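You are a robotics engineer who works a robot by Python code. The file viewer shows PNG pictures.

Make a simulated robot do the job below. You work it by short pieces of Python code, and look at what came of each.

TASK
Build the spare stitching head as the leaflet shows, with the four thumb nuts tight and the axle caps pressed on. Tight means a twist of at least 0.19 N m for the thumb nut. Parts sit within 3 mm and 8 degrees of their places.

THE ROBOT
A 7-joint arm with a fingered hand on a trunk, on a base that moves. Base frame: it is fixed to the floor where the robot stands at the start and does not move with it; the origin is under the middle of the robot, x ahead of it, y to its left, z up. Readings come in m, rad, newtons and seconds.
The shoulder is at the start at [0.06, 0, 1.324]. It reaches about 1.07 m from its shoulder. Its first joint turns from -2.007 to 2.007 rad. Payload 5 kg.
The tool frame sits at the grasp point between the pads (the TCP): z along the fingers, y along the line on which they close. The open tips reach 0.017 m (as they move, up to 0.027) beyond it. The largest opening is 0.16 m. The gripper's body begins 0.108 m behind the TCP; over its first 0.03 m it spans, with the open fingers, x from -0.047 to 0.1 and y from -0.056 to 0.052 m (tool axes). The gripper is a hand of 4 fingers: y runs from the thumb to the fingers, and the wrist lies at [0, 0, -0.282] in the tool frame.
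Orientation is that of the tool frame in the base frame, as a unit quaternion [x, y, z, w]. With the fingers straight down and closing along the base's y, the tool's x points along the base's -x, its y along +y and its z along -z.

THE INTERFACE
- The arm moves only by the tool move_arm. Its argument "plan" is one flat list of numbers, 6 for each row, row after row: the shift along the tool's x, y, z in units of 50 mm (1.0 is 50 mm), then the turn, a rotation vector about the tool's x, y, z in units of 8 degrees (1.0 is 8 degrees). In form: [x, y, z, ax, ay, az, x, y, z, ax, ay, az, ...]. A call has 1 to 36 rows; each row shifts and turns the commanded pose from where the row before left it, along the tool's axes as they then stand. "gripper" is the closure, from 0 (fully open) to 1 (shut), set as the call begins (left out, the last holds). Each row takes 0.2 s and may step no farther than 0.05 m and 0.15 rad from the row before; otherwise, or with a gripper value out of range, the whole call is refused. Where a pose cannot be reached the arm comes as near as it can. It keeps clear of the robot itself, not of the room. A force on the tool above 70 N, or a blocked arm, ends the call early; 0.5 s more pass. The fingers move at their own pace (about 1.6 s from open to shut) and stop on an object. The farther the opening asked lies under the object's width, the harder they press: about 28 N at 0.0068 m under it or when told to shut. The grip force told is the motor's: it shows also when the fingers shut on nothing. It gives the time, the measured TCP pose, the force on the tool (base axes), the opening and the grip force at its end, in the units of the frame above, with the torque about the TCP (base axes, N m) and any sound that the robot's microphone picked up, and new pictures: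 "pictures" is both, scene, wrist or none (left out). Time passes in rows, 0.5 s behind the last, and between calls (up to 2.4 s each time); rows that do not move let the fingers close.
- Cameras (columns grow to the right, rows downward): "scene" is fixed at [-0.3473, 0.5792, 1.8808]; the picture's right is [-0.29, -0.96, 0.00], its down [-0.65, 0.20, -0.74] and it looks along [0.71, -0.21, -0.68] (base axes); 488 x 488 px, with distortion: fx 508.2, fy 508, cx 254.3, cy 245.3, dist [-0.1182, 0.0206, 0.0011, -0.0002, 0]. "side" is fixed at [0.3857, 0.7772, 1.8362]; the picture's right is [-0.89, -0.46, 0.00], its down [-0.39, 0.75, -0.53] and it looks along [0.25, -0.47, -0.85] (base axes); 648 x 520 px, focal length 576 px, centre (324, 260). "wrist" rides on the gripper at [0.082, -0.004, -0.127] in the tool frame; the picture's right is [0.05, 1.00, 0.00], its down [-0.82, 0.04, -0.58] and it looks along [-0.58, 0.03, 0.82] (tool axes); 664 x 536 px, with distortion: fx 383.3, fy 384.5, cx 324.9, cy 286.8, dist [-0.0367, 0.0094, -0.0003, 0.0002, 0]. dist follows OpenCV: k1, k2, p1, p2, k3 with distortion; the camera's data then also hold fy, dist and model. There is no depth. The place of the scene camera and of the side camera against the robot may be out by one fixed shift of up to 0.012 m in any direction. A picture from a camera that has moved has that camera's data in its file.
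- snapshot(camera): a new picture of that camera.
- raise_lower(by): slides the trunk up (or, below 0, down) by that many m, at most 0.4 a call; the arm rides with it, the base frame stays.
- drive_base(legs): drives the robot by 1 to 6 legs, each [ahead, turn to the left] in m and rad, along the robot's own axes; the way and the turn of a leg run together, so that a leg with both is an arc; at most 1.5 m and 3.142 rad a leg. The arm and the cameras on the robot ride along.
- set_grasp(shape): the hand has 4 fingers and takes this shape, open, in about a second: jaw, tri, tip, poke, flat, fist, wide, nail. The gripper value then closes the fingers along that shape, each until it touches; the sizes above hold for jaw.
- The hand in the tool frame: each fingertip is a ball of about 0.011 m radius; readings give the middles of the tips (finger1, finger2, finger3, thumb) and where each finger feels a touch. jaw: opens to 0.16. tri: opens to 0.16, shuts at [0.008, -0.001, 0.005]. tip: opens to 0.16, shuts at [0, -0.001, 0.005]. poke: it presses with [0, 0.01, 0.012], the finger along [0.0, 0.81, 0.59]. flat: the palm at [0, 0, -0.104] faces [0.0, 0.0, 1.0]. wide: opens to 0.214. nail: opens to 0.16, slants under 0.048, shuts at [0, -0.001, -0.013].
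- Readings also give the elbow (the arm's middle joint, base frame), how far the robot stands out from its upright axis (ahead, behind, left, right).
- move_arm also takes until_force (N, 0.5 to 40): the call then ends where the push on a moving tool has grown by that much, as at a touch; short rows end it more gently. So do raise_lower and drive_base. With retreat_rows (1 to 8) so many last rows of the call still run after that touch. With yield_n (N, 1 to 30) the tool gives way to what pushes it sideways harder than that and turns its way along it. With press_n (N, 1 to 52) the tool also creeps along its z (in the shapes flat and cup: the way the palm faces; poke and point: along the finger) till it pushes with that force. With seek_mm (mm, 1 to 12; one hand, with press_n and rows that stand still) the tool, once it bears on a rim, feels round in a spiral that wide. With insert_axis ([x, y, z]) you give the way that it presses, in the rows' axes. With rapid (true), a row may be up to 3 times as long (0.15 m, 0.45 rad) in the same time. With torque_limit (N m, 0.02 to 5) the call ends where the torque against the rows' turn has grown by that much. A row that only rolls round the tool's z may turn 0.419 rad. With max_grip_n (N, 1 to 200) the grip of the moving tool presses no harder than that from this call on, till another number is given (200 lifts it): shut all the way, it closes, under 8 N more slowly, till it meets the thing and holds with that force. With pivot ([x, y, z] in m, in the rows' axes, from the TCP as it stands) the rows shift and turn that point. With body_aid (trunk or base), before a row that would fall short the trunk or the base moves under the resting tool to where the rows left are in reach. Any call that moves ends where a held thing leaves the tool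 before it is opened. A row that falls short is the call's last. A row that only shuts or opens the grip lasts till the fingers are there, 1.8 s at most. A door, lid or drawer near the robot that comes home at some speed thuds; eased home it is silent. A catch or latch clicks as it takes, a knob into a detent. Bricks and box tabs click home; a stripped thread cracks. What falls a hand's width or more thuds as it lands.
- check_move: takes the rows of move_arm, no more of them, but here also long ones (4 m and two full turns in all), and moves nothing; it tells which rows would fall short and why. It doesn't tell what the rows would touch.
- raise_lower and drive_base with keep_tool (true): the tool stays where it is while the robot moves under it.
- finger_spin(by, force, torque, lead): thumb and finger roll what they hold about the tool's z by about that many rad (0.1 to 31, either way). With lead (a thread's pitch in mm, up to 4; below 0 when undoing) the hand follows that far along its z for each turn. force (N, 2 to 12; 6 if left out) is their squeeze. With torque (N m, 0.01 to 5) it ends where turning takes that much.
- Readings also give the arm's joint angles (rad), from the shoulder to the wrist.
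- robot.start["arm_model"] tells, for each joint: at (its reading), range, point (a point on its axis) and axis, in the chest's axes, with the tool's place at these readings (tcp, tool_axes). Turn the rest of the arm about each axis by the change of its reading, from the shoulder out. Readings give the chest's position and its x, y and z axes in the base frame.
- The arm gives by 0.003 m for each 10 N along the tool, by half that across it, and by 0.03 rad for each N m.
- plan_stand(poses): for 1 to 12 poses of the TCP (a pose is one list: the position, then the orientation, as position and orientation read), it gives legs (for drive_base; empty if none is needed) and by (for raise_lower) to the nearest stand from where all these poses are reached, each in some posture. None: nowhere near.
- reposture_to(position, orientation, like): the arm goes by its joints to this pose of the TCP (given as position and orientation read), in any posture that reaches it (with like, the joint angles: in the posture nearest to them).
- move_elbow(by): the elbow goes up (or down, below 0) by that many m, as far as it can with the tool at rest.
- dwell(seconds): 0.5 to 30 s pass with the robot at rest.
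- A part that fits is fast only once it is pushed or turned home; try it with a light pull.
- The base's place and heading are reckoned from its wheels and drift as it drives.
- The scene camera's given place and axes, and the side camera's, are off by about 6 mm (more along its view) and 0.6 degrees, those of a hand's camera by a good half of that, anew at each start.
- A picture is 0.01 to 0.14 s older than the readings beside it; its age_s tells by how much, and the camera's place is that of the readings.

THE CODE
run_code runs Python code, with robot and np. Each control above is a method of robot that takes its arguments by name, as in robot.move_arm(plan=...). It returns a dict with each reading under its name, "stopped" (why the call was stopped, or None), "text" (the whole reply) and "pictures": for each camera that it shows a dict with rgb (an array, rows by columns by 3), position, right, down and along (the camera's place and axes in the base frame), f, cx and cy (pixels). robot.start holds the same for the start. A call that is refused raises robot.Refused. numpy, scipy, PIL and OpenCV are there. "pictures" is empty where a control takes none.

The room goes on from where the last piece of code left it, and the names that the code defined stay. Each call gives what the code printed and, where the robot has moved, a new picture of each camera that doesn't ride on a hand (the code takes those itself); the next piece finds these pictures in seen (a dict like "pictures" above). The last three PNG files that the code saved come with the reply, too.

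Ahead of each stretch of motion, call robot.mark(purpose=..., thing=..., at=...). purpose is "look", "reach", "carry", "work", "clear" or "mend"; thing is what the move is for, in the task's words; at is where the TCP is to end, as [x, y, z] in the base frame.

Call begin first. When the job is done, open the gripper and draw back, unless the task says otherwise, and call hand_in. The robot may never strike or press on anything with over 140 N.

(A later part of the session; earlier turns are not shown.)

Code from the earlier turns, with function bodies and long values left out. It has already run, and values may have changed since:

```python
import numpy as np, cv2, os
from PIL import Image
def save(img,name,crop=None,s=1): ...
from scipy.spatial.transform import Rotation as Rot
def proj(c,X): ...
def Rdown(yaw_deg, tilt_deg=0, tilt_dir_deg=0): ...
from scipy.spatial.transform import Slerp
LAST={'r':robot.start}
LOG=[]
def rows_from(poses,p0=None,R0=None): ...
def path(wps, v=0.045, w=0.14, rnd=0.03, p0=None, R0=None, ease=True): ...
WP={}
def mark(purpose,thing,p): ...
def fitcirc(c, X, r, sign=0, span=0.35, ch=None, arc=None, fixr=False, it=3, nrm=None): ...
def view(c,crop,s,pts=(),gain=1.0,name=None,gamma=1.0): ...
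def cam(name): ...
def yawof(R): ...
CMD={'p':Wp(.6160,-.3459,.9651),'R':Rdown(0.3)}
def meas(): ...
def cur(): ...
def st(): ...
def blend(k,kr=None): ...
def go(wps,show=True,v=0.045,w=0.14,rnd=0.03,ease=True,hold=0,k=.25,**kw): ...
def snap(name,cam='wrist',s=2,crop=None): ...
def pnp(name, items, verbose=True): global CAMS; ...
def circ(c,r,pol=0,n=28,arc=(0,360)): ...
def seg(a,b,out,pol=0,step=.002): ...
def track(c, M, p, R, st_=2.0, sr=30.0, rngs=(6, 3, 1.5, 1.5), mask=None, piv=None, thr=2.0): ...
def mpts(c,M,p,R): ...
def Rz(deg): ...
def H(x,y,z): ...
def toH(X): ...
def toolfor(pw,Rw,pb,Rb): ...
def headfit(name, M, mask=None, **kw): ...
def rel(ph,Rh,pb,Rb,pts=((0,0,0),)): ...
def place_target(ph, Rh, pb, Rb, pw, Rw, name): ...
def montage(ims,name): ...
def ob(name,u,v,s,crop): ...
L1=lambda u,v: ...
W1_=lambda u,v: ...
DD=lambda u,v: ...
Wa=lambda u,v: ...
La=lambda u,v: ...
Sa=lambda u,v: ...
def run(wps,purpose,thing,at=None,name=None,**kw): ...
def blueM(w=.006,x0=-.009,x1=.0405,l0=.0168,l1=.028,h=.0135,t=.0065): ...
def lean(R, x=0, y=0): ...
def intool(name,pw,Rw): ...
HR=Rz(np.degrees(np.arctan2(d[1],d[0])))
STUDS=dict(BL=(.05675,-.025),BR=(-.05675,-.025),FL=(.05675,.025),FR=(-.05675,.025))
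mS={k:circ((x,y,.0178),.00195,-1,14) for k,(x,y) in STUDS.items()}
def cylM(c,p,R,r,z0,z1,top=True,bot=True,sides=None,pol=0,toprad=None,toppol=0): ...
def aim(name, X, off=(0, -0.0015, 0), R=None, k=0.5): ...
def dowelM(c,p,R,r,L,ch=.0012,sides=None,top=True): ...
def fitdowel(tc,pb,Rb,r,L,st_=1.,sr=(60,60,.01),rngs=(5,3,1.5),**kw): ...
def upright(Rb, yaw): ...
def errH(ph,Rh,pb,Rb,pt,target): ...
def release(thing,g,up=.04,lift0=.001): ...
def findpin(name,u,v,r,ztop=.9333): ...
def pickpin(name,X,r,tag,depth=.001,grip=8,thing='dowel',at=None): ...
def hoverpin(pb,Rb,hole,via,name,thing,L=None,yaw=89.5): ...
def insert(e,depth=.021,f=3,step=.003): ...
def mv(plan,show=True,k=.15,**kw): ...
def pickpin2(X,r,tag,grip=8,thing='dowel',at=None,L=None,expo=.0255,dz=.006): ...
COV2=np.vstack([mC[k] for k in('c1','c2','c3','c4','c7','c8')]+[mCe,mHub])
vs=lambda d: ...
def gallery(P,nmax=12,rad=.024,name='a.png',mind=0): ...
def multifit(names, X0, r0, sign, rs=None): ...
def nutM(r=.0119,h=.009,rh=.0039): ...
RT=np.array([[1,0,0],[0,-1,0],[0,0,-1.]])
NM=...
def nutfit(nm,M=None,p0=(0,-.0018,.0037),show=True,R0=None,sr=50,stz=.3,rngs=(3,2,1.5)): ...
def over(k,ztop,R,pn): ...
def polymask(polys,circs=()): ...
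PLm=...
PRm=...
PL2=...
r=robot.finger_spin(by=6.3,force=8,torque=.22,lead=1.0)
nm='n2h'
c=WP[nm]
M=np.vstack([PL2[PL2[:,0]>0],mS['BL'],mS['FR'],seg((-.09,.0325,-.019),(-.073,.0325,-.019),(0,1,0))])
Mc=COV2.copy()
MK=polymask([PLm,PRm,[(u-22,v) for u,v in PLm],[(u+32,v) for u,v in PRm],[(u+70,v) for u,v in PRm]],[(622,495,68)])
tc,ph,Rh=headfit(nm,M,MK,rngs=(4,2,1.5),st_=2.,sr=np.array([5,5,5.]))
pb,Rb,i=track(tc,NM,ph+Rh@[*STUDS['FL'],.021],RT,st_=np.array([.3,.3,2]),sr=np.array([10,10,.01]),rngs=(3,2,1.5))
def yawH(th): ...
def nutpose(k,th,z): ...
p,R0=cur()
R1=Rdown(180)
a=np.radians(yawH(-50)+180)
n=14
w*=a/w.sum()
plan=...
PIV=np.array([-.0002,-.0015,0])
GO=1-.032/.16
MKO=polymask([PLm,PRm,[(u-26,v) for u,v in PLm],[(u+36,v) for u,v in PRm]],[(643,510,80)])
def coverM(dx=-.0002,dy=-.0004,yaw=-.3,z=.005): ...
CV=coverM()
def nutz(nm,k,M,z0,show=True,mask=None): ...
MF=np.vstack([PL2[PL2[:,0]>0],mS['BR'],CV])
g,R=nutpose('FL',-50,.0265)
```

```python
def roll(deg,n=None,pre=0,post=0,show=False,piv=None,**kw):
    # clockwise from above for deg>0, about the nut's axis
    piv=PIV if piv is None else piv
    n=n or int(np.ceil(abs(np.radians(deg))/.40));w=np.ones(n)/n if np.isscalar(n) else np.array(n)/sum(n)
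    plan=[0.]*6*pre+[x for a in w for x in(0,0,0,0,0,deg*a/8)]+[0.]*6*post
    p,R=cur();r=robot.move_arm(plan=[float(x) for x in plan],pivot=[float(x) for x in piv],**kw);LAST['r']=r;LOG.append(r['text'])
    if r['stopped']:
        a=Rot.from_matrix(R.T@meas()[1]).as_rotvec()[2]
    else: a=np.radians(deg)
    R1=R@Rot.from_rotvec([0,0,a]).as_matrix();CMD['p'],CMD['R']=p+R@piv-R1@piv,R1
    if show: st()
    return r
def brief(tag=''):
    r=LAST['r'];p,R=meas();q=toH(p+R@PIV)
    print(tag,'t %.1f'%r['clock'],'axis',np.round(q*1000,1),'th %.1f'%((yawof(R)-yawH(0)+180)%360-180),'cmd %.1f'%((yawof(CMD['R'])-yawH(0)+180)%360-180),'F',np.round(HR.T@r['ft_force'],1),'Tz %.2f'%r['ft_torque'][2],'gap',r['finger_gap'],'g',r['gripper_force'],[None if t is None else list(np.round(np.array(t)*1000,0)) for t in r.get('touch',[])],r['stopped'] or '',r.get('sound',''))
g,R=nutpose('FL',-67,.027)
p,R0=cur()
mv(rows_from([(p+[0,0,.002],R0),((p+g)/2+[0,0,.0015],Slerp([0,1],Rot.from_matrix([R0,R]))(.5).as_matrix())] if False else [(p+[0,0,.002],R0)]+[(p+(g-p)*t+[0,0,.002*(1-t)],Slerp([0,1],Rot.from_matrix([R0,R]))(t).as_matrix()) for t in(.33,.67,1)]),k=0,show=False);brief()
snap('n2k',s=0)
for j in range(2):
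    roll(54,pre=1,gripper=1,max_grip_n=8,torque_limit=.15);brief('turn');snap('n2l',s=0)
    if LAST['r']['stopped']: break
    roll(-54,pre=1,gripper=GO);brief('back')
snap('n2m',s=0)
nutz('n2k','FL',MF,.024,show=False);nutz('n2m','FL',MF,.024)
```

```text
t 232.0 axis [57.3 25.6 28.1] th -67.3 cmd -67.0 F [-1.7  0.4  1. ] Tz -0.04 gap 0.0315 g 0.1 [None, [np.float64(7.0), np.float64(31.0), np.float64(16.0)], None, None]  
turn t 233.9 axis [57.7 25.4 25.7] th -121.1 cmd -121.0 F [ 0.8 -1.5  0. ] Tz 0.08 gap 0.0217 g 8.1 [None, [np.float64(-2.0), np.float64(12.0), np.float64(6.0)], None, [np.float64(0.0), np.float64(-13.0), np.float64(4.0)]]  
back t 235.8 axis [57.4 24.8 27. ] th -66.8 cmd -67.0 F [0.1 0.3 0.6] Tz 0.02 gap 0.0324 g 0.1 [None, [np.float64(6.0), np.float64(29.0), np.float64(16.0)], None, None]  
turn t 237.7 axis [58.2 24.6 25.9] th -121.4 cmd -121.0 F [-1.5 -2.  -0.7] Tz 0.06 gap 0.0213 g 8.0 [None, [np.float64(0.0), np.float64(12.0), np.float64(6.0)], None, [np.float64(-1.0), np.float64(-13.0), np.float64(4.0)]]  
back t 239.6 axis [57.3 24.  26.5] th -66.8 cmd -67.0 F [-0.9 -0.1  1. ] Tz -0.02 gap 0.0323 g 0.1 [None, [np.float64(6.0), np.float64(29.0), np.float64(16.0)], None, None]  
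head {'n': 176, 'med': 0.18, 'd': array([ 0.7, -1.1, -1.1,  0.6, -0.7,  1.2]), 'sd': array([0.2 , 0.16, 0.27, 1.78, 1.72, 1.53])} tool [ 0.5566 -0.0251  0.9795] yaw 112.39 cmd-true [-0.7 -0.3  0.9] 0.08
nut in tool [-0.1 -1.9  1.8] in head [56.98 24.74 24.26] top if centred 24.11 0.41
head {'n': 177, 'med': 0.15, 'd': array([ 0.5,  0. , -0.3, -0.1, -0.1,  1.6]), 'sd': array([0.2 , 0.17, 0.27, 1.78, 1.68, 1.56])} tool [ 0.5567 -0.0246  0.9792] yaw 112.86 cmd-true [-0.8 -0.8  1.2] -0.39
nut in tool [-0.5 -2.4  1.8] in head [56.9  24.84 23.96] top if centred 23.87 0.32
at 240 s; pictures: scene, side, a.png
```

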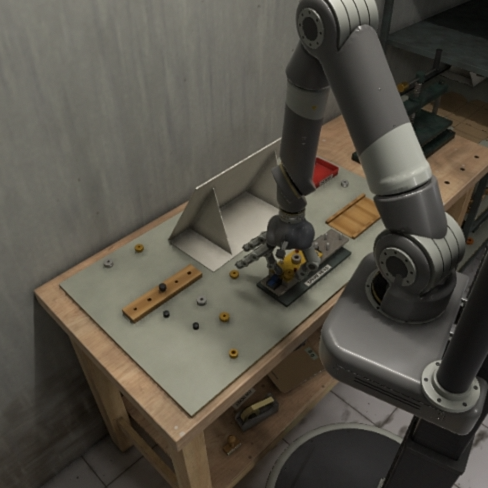

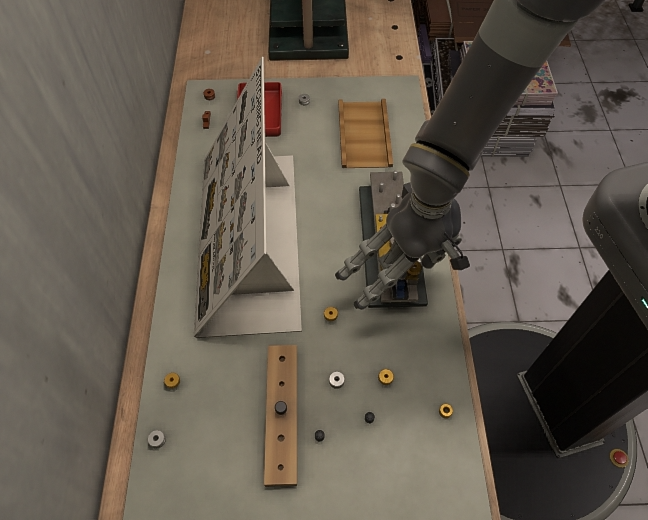

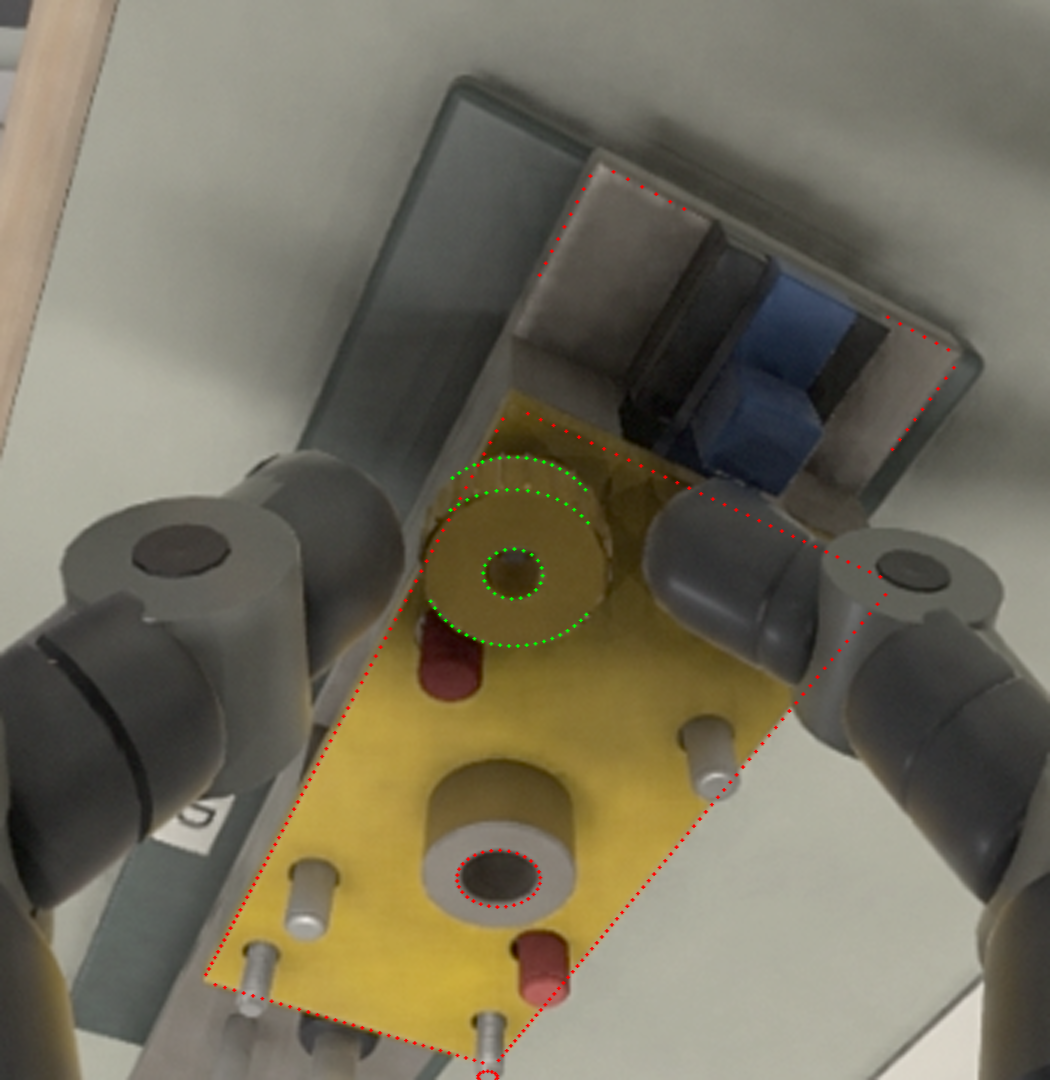

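```python
def brief(tag=''):
    r=LAST['r'];p,R=meas();q=toH(p+R@PIV)
    print(tag,'t %.1f'%r['clock'],np.round(q*1000,1),'th %.1f'%((yawof(R)-yawH(0)+180)%360-180),'F',np.round(HR.T@r['ft_force'],1),'Tz %.2f'%r['ft_torque'][2],'gap',r['finger_gap'],'g',r['gripper_force'],[tuple(int(round(x*1000)) for x in t) if t else '-' for t in r.get('touch',[])],(r['stopped'] or '')[:70],{k:v for k,v in r.items() if 'sound' in k or 'hear' in k} or '')
def theta(): return (yawof(CMD['R'])-yawH(0)+180)%360-180
def rollto(th,dz=0.,n=None,wait=0,post=0,**kw):
    # first row: the small follow step while the fingers shut or open; then pure rolls about the nut's axis
    deg=(theta()-th+180)%360-180;n=n or int(np.ceil(abs(np.radians(deg))/.40))
    dz=dz if abs(dz)>2e-5 else 2e-5
    plan=[0,0,dz/.05/(1+wait),0,0,0]*(1+wait)+[0,0,0,0,0,deg/n/8]*n+[0]*6*post
    p,R=cur();r=robot.move_arm(plan=[float(x) for x in plan],pivot=[float(x) for x in PIV],**kw);LAST['r']=r;LOG.append(r['text'])
    p=p+R@[0,0,dz]
    a=Rot.from_matrix(R.T@meas()[1]).as_rotvec()[2] if r['stopped'] else np.radians(deg)
    R1=R@Rot.from_rotvec([0,0,a]).as_matrix();CMD['p'],CMD['R']=p+R@PIV-R1@PIV,R1
    return r
GO=1-.0305/.16
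for j in range(6):
    rollto(-124,wait=1,gripper=1,max_grip_n=9,torque_limit=.15);brief('turn')
    if LAST['r']['stopped']: break
    rollto(-72,dz=.0001,gripper=GO);brief('  back')
snap('n2n',s=0);nutz('n2n','FL',MF,.023)
```

```text
turn t 241.9 [57.7 23.3 27.1] th -124.6 F [ 1.4 -2.4 -0.2] Tz 0.02 gap 0.0212 g 8.9 ['-', (0, 11, 6), '-', (0, -13, 4)]  
  back t 243.7 [57.6 24.9 26.8] th -71.6 F [-0.5 -0.5  0. ] Tz 0.00 gap 0.0305 g 0.0 []  
turn t 245.9 [56.9 24.1 25.7] th -124.1 F [-0.3 -2.4 -0.3] Tz 0.04 gap 0.0208 g 9.4 ['-', (-1, 11, 6), '-', (1, -14, 4)]  
  back t 247.8 [57.3 24.6 26.3] th -71.6 F [-0.2  0.   0.7] Tz -0.02 gap 0.0308 g 0.0 []  
turn t 249.9 [58.7 23.7 26.2] th -124.3 F [ 2.  -2.2 -0.4] Tz 0.02 gap 0.0211 g 9.1 ['-', (-1, 11, 6), '-', (-2, -14, 4)]  
  back t 251.8 [58.3 24.  25.5] th -71.8 F [-0.1 -0.3 -0.7] Tz -0.02 gap 0.0305 g 0.1 []  
turn t 253.8 [57.5 23.  25.2] th -124.1 F [-0.7 -1.2 -0.3] Tz 0.05 gap 0.0213 g 9.0 ['-', (-1, 11, 6), '-', (0, -13, 4)]  
  back t 255.7 [57.1 24.7 26.6] th -71.8 F [ 0.4  0.8 -0.7] Tz 0.03 gap 0.0305 g 0.0 []  
turn t 257.8 [57.5 24.4 25.2] th -124.3 F [ 2.8 -2.8  0.3] Tz 0.03 gap 0.0217 g 9.2 ['-', (-1, 11, 6), '-', (1, -13, 4)]  
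  back t 259.7 [57.9 25.5 25.7] th -71.8 F [ 1.   0.5 -0.3] Tz -0.01 gap 0.0304 g 0.0 []  
turn t 261.8 [57.4 25.4 26.1] th -124.5 F [ 1.5 -1.4 -0.2] Tz 0.03 gap 0.0193 g 8.8 ['-', (-1, 12, 7), '-', (-1, -13, 4)]  
  back t 263.9 [57.5 24.4 26.1] th -71.4 F [ 0.4 -0.3  0.7] Tz -0.04 gap 0.0282 g 0.0 []  
head {'n': 189, 'med': 0.16, 'd': array([ 0.9, -1. , -1.2,  0.1, -0.5,  0.8]), 'sd': array([0.18, 0.16, 0.26, 1.79, 1.69, 1.58])} tool [ 0.5565 -0.0244  0.9786] yaw 108.02 cmd-true [-0.5 -1.1  1. ] -0.55
nut in tool [-1. -2.  2.] in head [56.94 24.71 23.25] top if centred 23.14 0.4
at 264 s; pictures: scene, side, a.png
```

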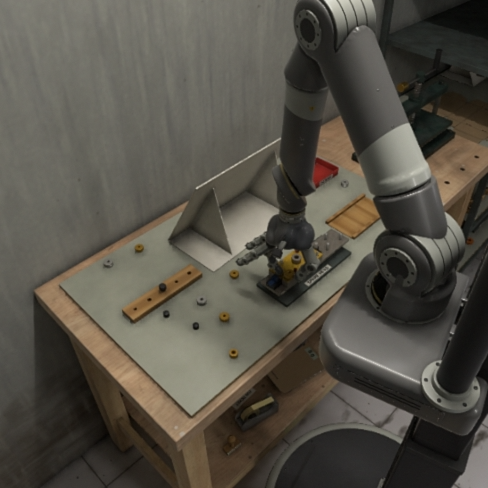

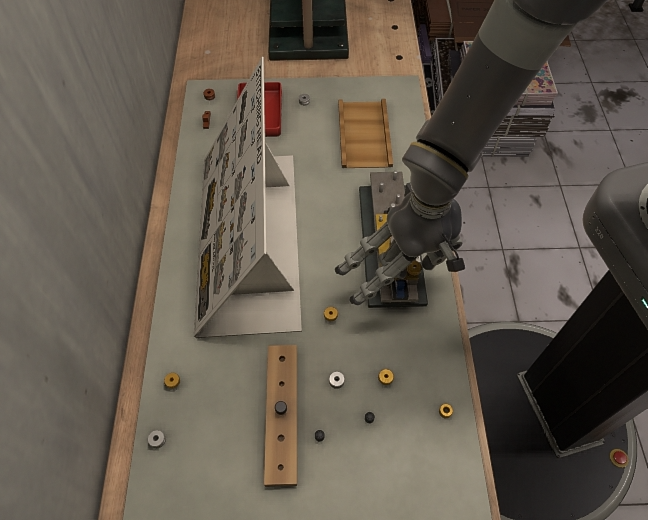

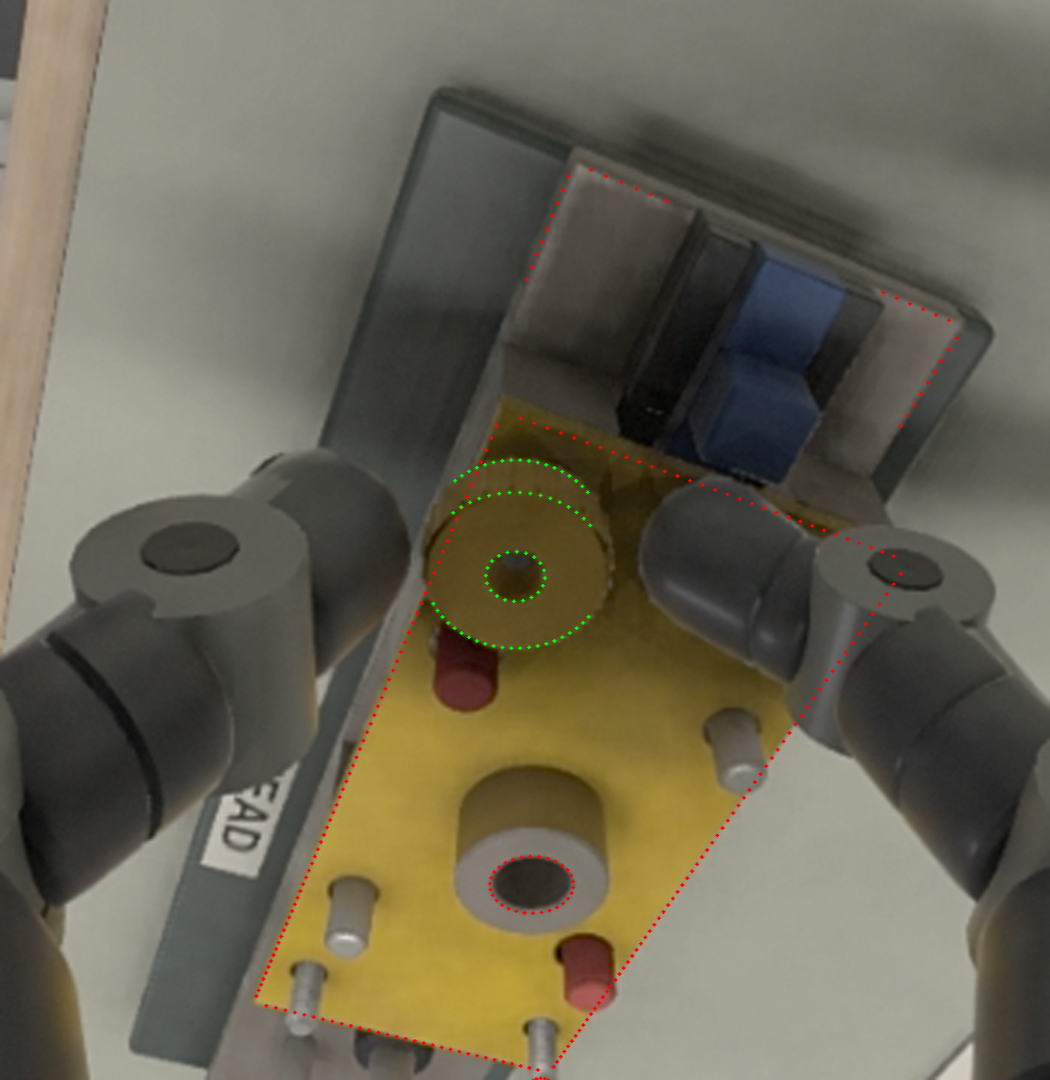

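```python
TH=np.array([.0003,-.0475,.0045]);GR=1-.07/.16
def thumbpose(k,phi,rho,z,R,th=None):
    a=np.radians(phi);s=STUDS[k];return H(s[0]+rho*np.cos(a),s[1]+rho*np.sin(a),z)-R@(TH if th is None else th),R
def thumbat(k):
    p,R=meas();q=toH(p+R@np.array(LAST['r']['fingertips'][3]));d=q[:2]-STUDS[k];return np.degrees(np.arctan2(d[1],d[0])),np.linalg.norm(d)*1000,q[2]*1000
def rb(k,tag=''):
    r=LAST['r'];ph_,rho,z=thumbat(k);F=HR.T@np.array(r.get('mean force',r['ft_force']));a=np.radians(ph_)
    print(tag,'t %.1f phi %.0f rho %.1f z %.1f'%(r['clock'],ph_,rho,z),'Fr %.1f Ft %.1f Fz %.1f'%(F[0]*np.cos(a)+F[1]*np.sin(a),-F[0]*np.sin(a)+F[1]*np.cos(a),F[2]),r['fingertips'][3],[tuple(int(round(x*1000)) for x in t) if t else '-' for t in r.get('touch',[])],r['stopped'] or '')
RL=lean(Rdown(yawH(-125)),y=14)
p,R=cur();zt=.0205
s0=thumbpose('FL',120,.029,zt,RL)
wps=[(p+[0,0,.016],R),(s0[0]+[0,0,.014],RL),s0]
print(robot.check_move(plan=path(wps)+rows_from([thumbpose('FL',f,.021,.017,RL) for f in(90,55,20,-5)],*s0))['text'])
mark('work','thumb nut',s0[0])
go(wps[:1],v=.016,ease=False,k=0,show=False)
go(wps[1:],v=.01,rnd=.005,k=0,gripper=GR);rb('FL');snap('n2o');0
```

```text
every row is in reach
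fingertips at the last pose, as now bent (base frame): [[0.648, 0.283, 1.024], [0.558, 0.262, 0.985], [0.645, 0.223, 1.03], [0.505, 0.268, 0.975]]
t 266.9 nuz [ 0.5661 -0.0666  0.989 ] yaw 54.40 cmd-meas [-0.3 -0.2  0.7] 0.08 zax [ 0.1911 -0.1468] F [ 0.1  0.  -0.2] T [-0.01  0.    0.01] gap 0.0691 grip 0.0 stopped: None
   tips [0.0003, 0.0462, 0.006] [-0.0003, -0.0469, 0.0033] q [0.552, 0.48, 0.04, 2.536, 0.86, -0.171, -0.435] 
 t 266.9 phi 121 rho 29.1 z 21.1 Fr -0.1 Ft 0.0 Fz -0.2 [-0.0003, -0.0469, 0.0033] []
at 267 s; pictures: scene, side, n2o.png
```

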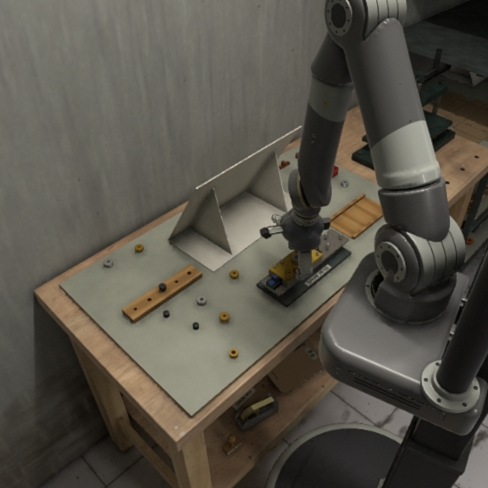

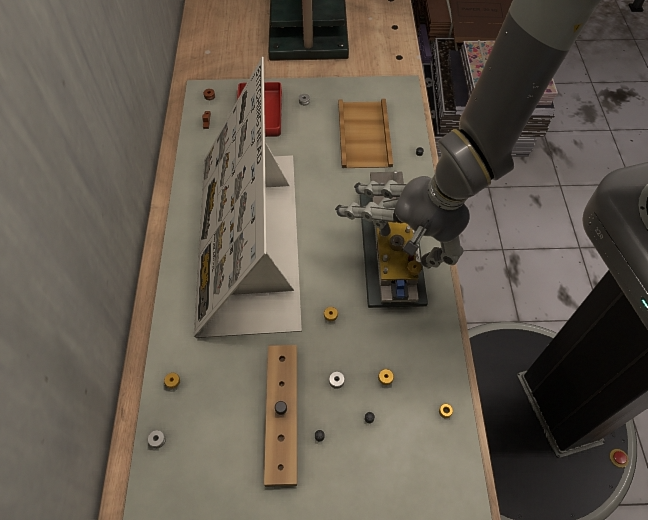

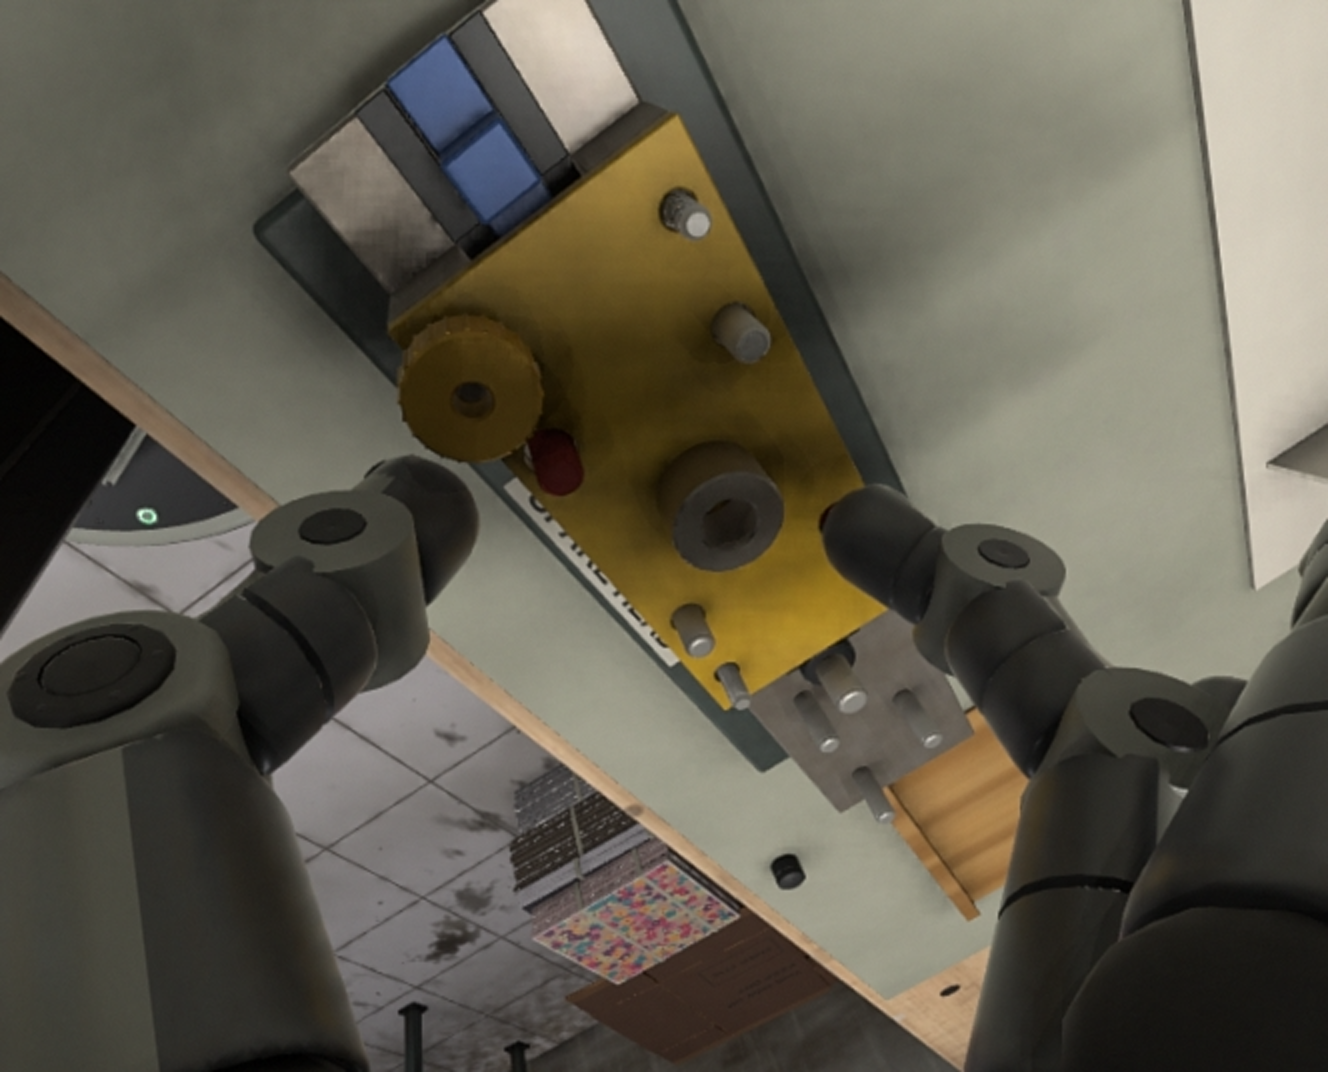

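```python
TH=np.array([0,-.0469,.0035])
mS2={k:v for k,v in mS.items()}
MKR=polymask([[(u-112,v) for u,v in PLm],[(u-160,v+30) for u,v in PLm],[(u+125,v) for u,v in PRm],[(u+160,v) for u,v in PRm]],[(470,390,80)])
MR=np.vstack([PL2,mS['BL'],mS['FR'],CV])
def nutz(nm,k,M,z0,show=True,mask=None,RB=None):
    c=WP[nm];tc,ph,Rh=headfit(nm,M,MKO if mask is None else mask,rngs=(3,2,1.5))
    o=Rh.T@(np.array(tc['position'])-ph);s=np.array(STUDS[k])-o[:2]
    Rn=Rh@Rot.from_rotvec([0,0,np.arctan2(-s[1],-s[0])]).as_matrix()
    pb,Rb,i=track(tc,NM,ph+Rh@[*STUDS[k],z0],Rn,st_=np.array([.3,.3,2]),sr=np.array([10,10,.01]),rngs=(3,2,1.5))
    pr=Rh.T@(pb-ph);d=(pr-o)[:2];zz=o[2]+(pr-o)[2]*(s@d)/(d@d)
    print('nut in tool',np.round(pb*1000,1),'in head',np.round(pr*1000,2),'top if centred %.2f'%(zz*1000),i['med'])
    if show:
        m=proj(tc,pb);view(c,(m[0]-150,m[1]-160,m[0]+200,m[1]+200),3,[(mpts(tc,M,ph,Rh),(255,0,0)),(mpts(tc,NM,pb,Rb),(0,255,0))],gamma=.7,name='a.png')
    return zz,pb
nutz('n2o','FL',MR,.023,False,MKR)
zt=.0203
mv(rows_from([thumbpose('FL',f,r_,zt,RL) for f,r_ in((120,.025),(116,.0218),(102,.0215),(88,.0215),(74,.0215),(60,.0215))])+[0]*12,k=0,show=False);rb('FL');snap('n2p');nutz('n2p','FL',MR,.023,False,MKR|MKO)
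```

```text
head {'n': 310, 'med': 0.22, 'd': array([ 0.6,  0.1, -1.3,  0.8,  2. , -3. ]), 'sd': array([0.09, 0.09, 0.21, 1.64, 1.39, 0.83])} tool [ 0.5657 -0.0662  0.988 ] yaw 54.26 cmd-true [ 0.1 -0.6  1.8] 0.21
nut in tool [ 26.3 -33.9   4.2] in head [56.61 24.5  21.99] top if centred 21.65 0.59
 t 268.6 phi 63 rho 23.8 z 19.5 Fr 1.2 Ft 0.2 Fz 0.4 [-0.0006, -0.0498, 0.0035] ['-', '-', '-', (1, -39, 7)] 
head {'n': 237, 'med': 0.22, 'd': array([ 0.2, -0.2, -0.7,  0.5,  1.1, -4.3]), 'sd': array([0.13, 0.11, 0.23, 1.79, 1.43, 0.97])} tool [ 0.5722 -0.0414  0.9873] yaw 54.41 cmd-true [0.2 0.2 1.1] 0.06
nut in tool [  2.4 -25.1   5.7] in head [56.7  24.69 22.28] top if centred 22.13 0.68
at 269 s; pictures: scene, side, n2p.png
```

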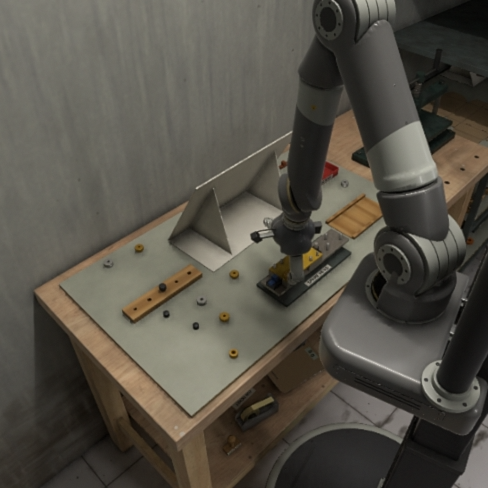

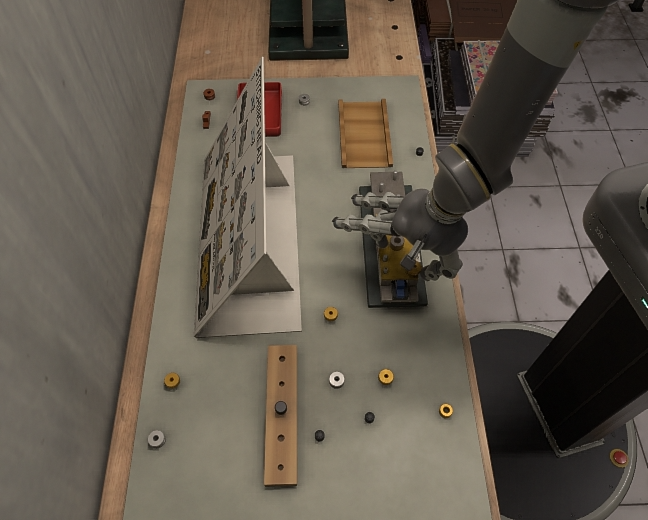

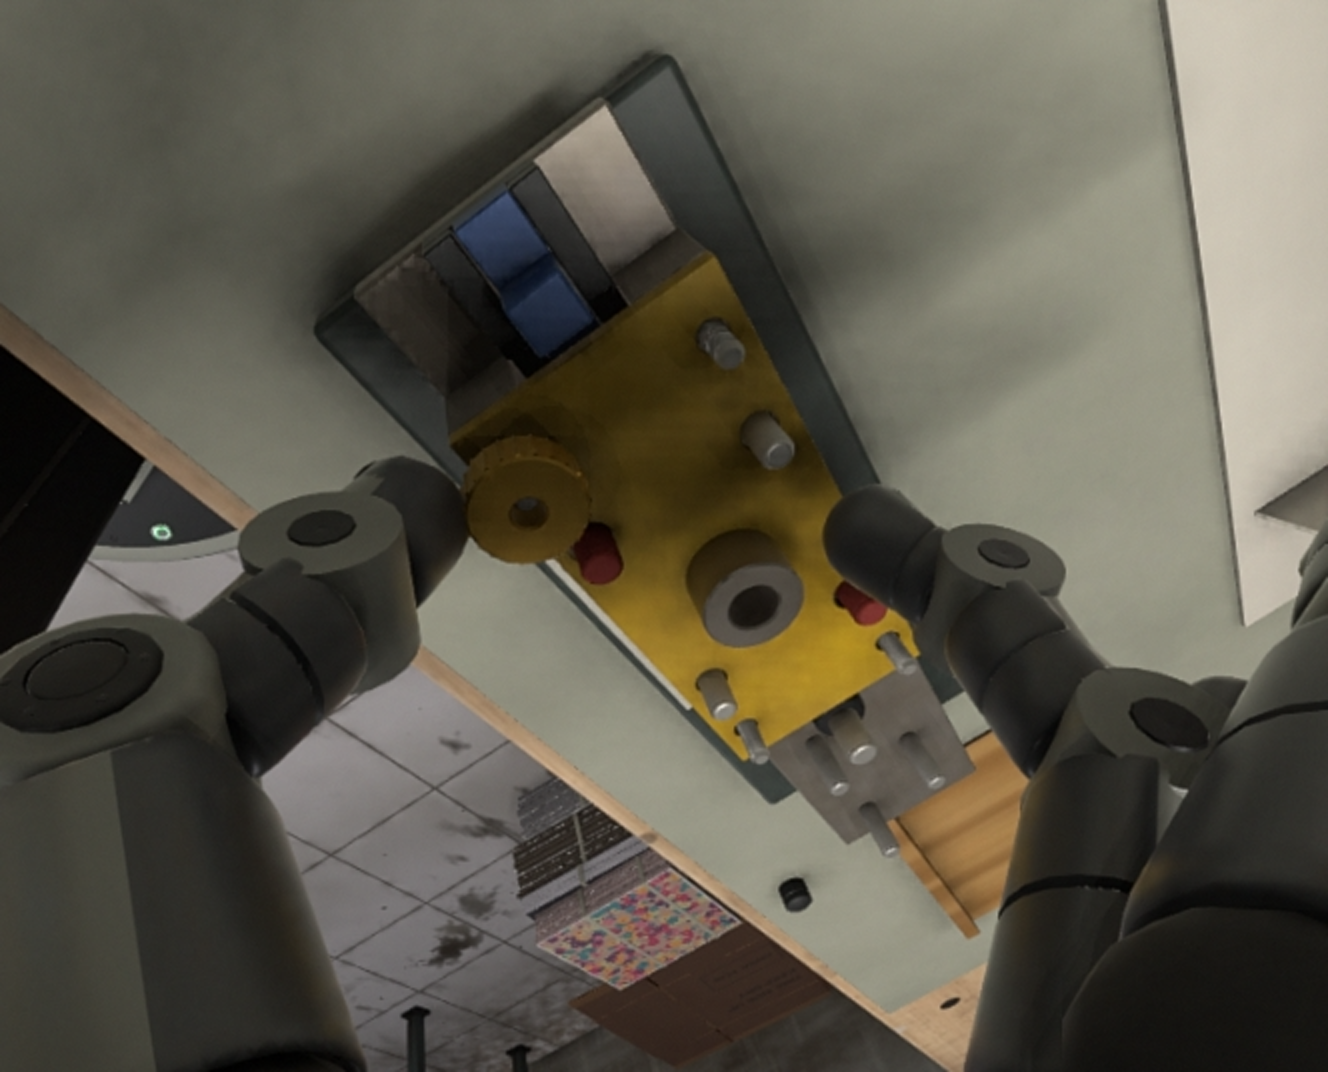

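```python
def arcpose(k,phi,rho,z,R,pre,phm):
    p,_=thumbpose(k,phi,rho,z,R);y=R[:,1].copy();y[2]=0;y/=np.linalg.norm(y)
    return p+y*pre*max(np.cos(np.radians(phi-phm)),0)+R[:,1]*0,R
mv(rows_from([arcpose('FL',f,.0225,zt,RL,d,55) for f,d in((57,.004),(50,.007),(40,.007))])+[0]*12,k=0,show=False);rb('FL');snap('n2q',s=0);print(LAST['r']['fingertips'],LAST['r']['finger_gap'],LAST['r']['gripper_force'],LAST['r']['ft_torque'])
ims=[view(WP[n],(200,190,340,320),5,gamma=.7) for n in('n2p','n2q')];Image.fromarray(np.hstack(ims)).save('a.png')
```

```text
t 269.9 phi 41 rho 22.0 z 19.0 Fr 6.2 Ft 2.4 Fz 0.8 [0.0002, -0.0499, 0.0037] ['-', '-', '-', (-2, -41, 7)] 
[[0.0303, 0.1252, -0.015], [0.0003, 0.0462, 0.006], [-0.0304, 0.1233, -0.0143], [0.0002, -0.0499, 0.0037]] 0.0725 0.0 [-0.02, 0.12, 0.03]
at 270 s; pictures: scene, side, a.png
```

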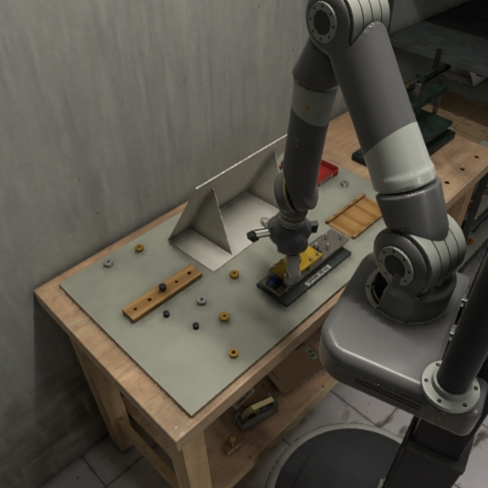

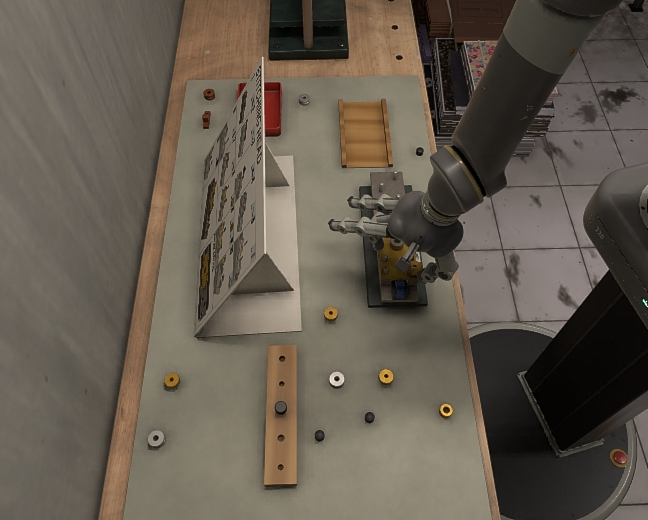

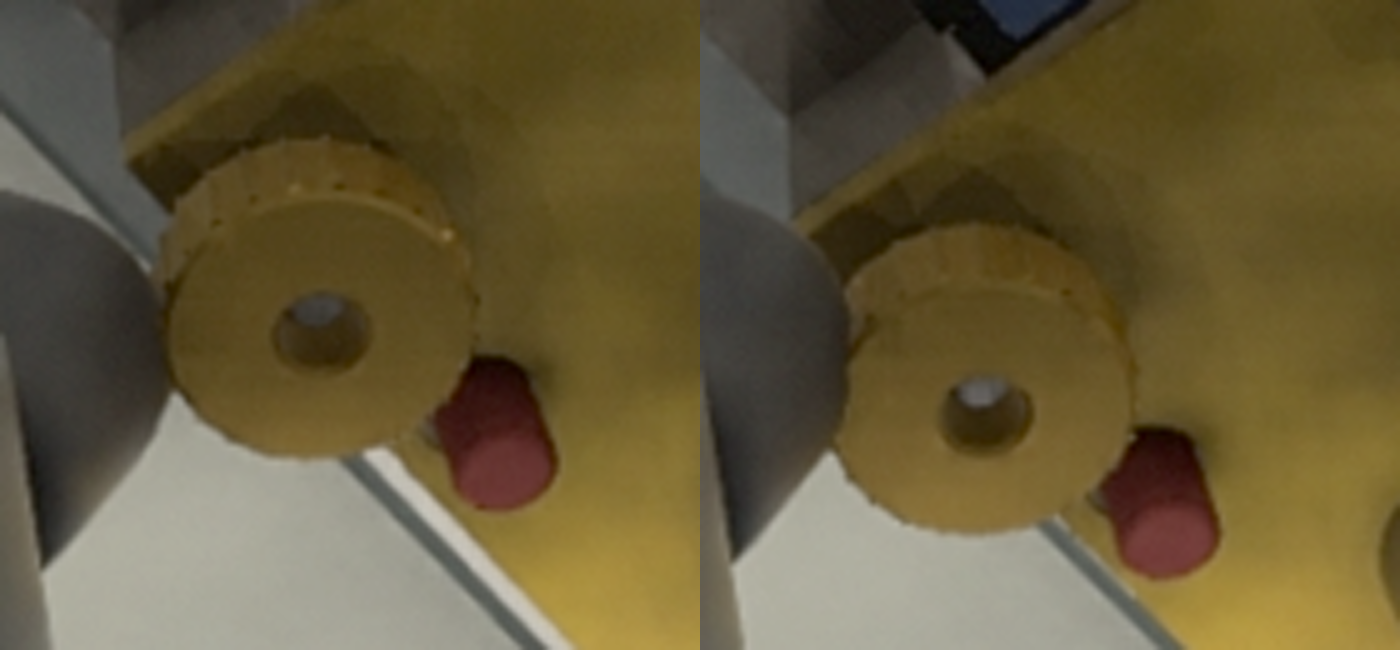

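```python
THC=np.array([0,-.0499,.0036])
def sweep(k,f0,f1,z0,z1,R,phm,start=None,rho=.0198):
    P=[]
    def on(f,z,r_=rho):
        p,_=thumbpose(k,f,r_,z,R,THC);y=R[:,1].copy();y[2]=0;y/=np.linalg.norm(y)
        return p+y*.001*np.cos(np.radians(f-phm)),R
    if start is None: P.append(on(f0-2,z0,.0215));fs=np.linspace(f0-2,f1,8)[1:]
    else: fs=np.linspace(start,f1,4)[1:]
    for f in fs: P.append(on(f,z0+(z1-z0)*(f0-f)/(f0-f1)))
    P.append(thumbpose(k,f1+1,.0275,z1,R))
    for f in np.linspace(f1,f0,6)[1:]: P.append(thumbpose(k,f,.0295 if f!=f0 else .029,z1,R))
    return P
P=sweep('FL',120,-5,.0203,.0201,RL,55,start=40)+sweep('FL',120,-5,.0201,.0197,RL,55)
mv(rows_from(P),k=0,show=False);rb('FL');snap('n2r',s=0);nutz('n2r','FL',MR,.021,False,MKR)
P=sweep('FL',120,-5,.0197,.0193,RL,55)
mv(rows_from(P),k=0,show=False);rb('FL');snap('n2s',s=0);nutz('n2s','FL',MR,.021,True,MKR)
ims=[view(WP[n],(180,140,320,270),3,gamma=.7) for n in('n2o','n2r','n2s')];Image.fromarray(np.hstack(ims)).save('b.png')
```

```text
t 274.9 phi 119 rho 29.9 z 19.8 Fr 0.8 Ft 0.3 Fz 0.4 [0.0007, -0.0472, 0.0035] [] 
head {'n': 307, 'med': 0.25, 'd': array([ 0.9, -0.7, -1.1,  0.9,  1.7, -3. ]), 'sd': array([0.08, 0.09, 0.2 , 1.69, 1.39, 0.89])} tool [ 0.5646 -0.0675  0.9867] yaw 54.42 cmd-true [1.  1.1 1.1] 0.05
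nut in tool [ 27.9 -34.    3.5] in head [56.74 24.93 21.5 ] top if centred 21.42 0.44
 t 278.2 phi 117 rho 29.9 z 20.3 Fr 0.5 Ft -0.7 Fz 0.4 [0.0007, -0.0472, 0.0035] [] 
head {'n': 308, 'med': 0.23, 'd': array([ 0.3, -0.4, -1.6,  0.8,  1.5, -2.7]), 'sd': array([0.09, 0.09, 0.2 , 1.67, 1.35, 0.86])} tool [ 0.5643 -0.0664  0.9871] yaw 54.40 cmd-true [1.4 0.  0.3] 0.07
nut in tool [ 27.2 -33.2   4.5] in head [56.65 24.86 21.18] top if centred 21.22 0.71
at 278 s; pictures: scene, side, a.png, b.png
```

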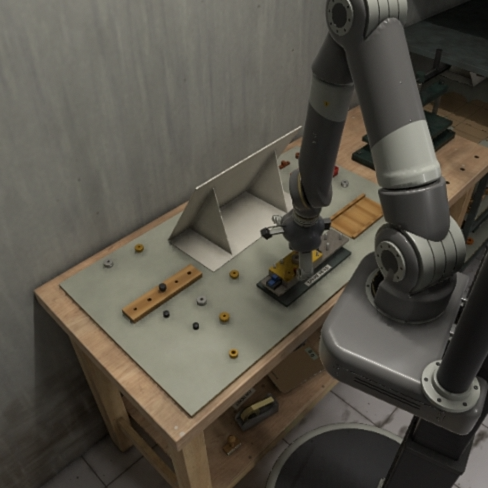

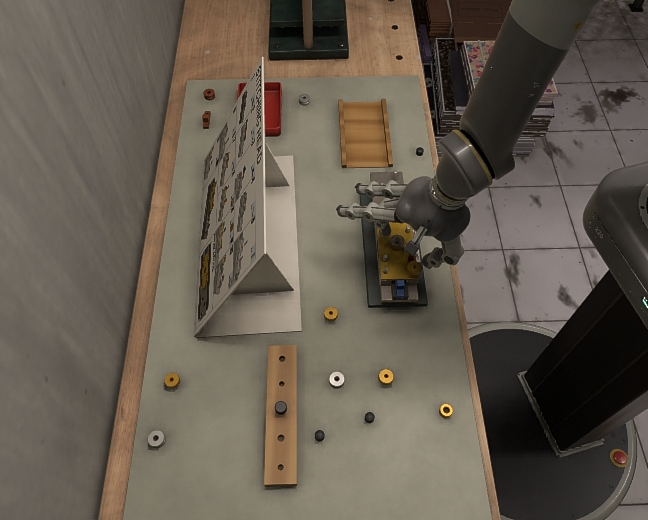

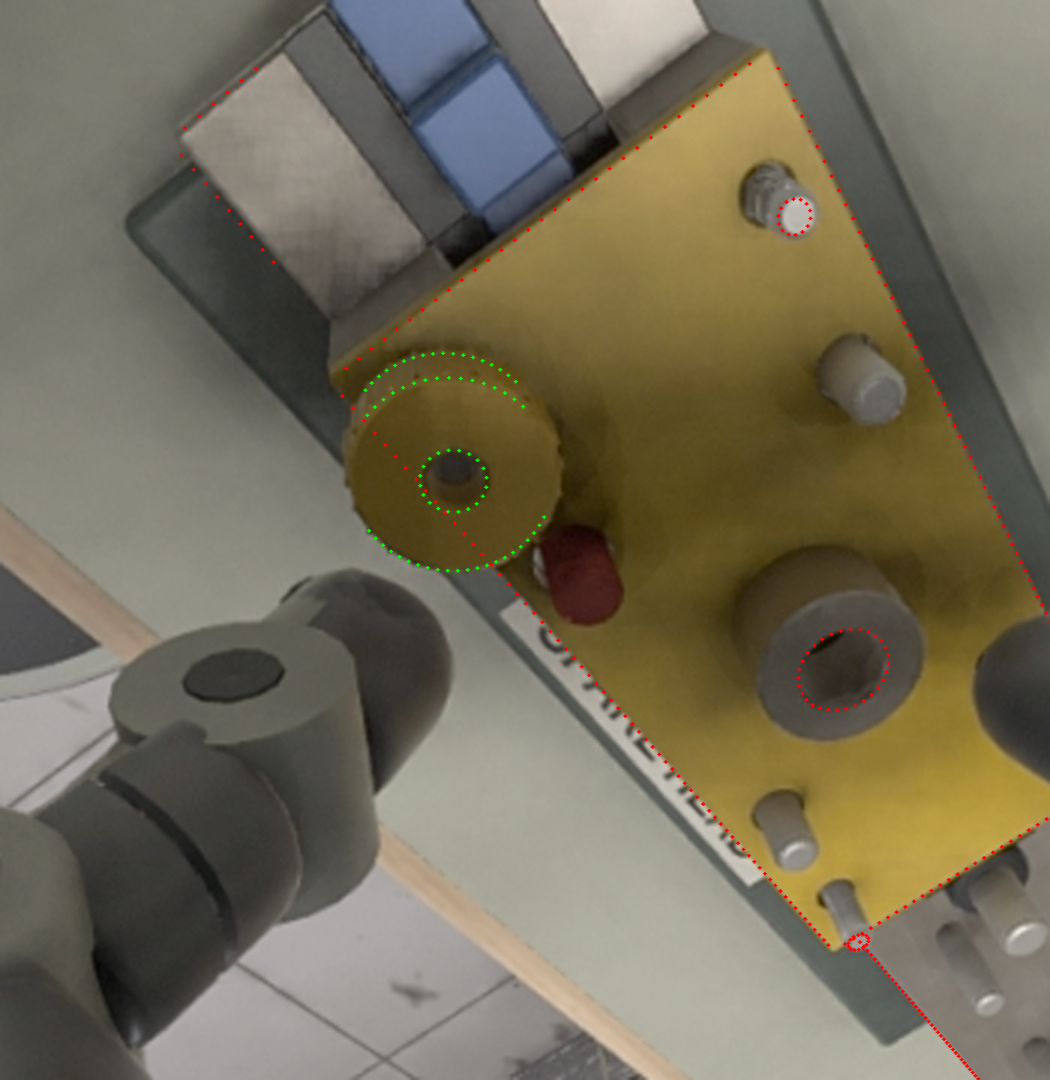

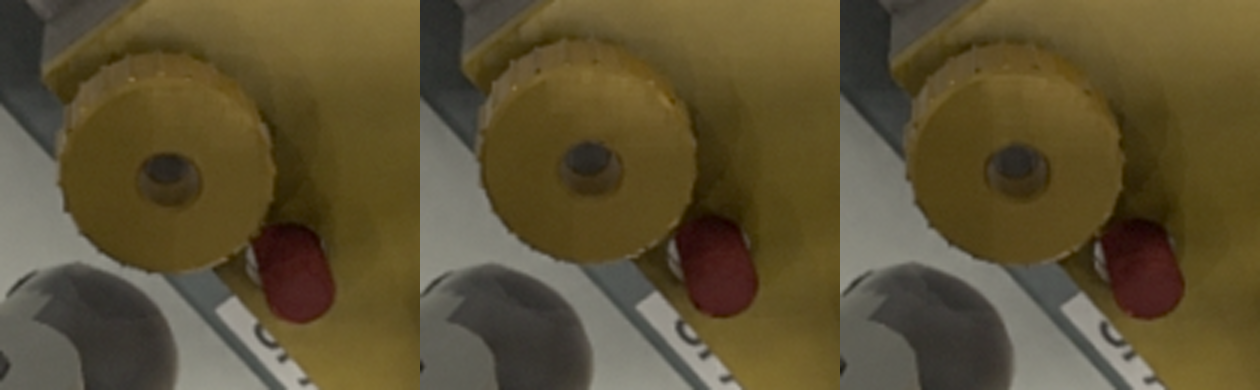

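```python
def nuth(nm,k,z0=.022):
    c=CAMS[nm];out=[]
    for r_,sg,arc in((.0039,1,None),):
        X,rr,e=fitcirc(c,H(*STUDS[k],z0),r_,sg,span=.22)
        o=toH(np.array(c['position']));d=(toH(X)-o);s=np.array(STUDS[k])-o[:2]
        zz=o[2]+d[2]*(s@d[:2])/(d[:2]@d[:2]);lat=np.cross(s/np.linalg.norm(s),d[:2])
        print(nm,'top %.2f lateral %.2f d %.2f err %.2f'%(zz*1000,lat*1000,rr*2000,e));return zz
for nm,z0 in(('n2g',.024),('n2k',.024),('n2m',.024),('n2n',.023),('n2o',.0225),('n2p',.022),('n2r',.021),('n2s',.021)): nuth(nm,'FL',z0)
ims=[]
for n in('n2n','n2o','n2p','n2r','n2s','n2q'):
    c=cam(n);m=proj(c,H(*STUDS['FL'],.021));ims.append(cv2.resize(view(c,(m[0]-20,m[1]-20,m[0]+20,m[1]+20),10,[(proj(c,H(*STUDS['FL'],.0178)+circ((0,0,0),.002,n=16)[:,:3]),(255,0,0)),(proj(c,H(*STUDS['FL'],.021)+circ((0,0,0),.0039,n=24)[:,:3]),(0,255,0))],gain=1.7,gamma=.8),(400,400)))
Image.fromarray(np.vstack([np.hstack(ims[:3]),np.hstack(ims[3:])])).save('a.png')
```

```text
n2g top 24.82 lateral 0.08 d 7.88 err 0.04
n2k top 24.14 lateral 0.40 d 7.82 err 0.04
n2m top 23.81 lateral 0.43 d 7.69 err 0.05
n2n top 23.07 lateral 0.49 d 7.82 err 0.06
n2o top 21.82 lateral 0.56 d 7.90 err 0.04
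n2p top 21.84 lateral 0.48 d 7.98 err 0.04
n2r top 20.91 lateral 1.05 d 7.08 err 0.14
n2s top 20.84 lateral 0.57 d 7.92 err 0.05
at 278 s; pictures: a.png
```

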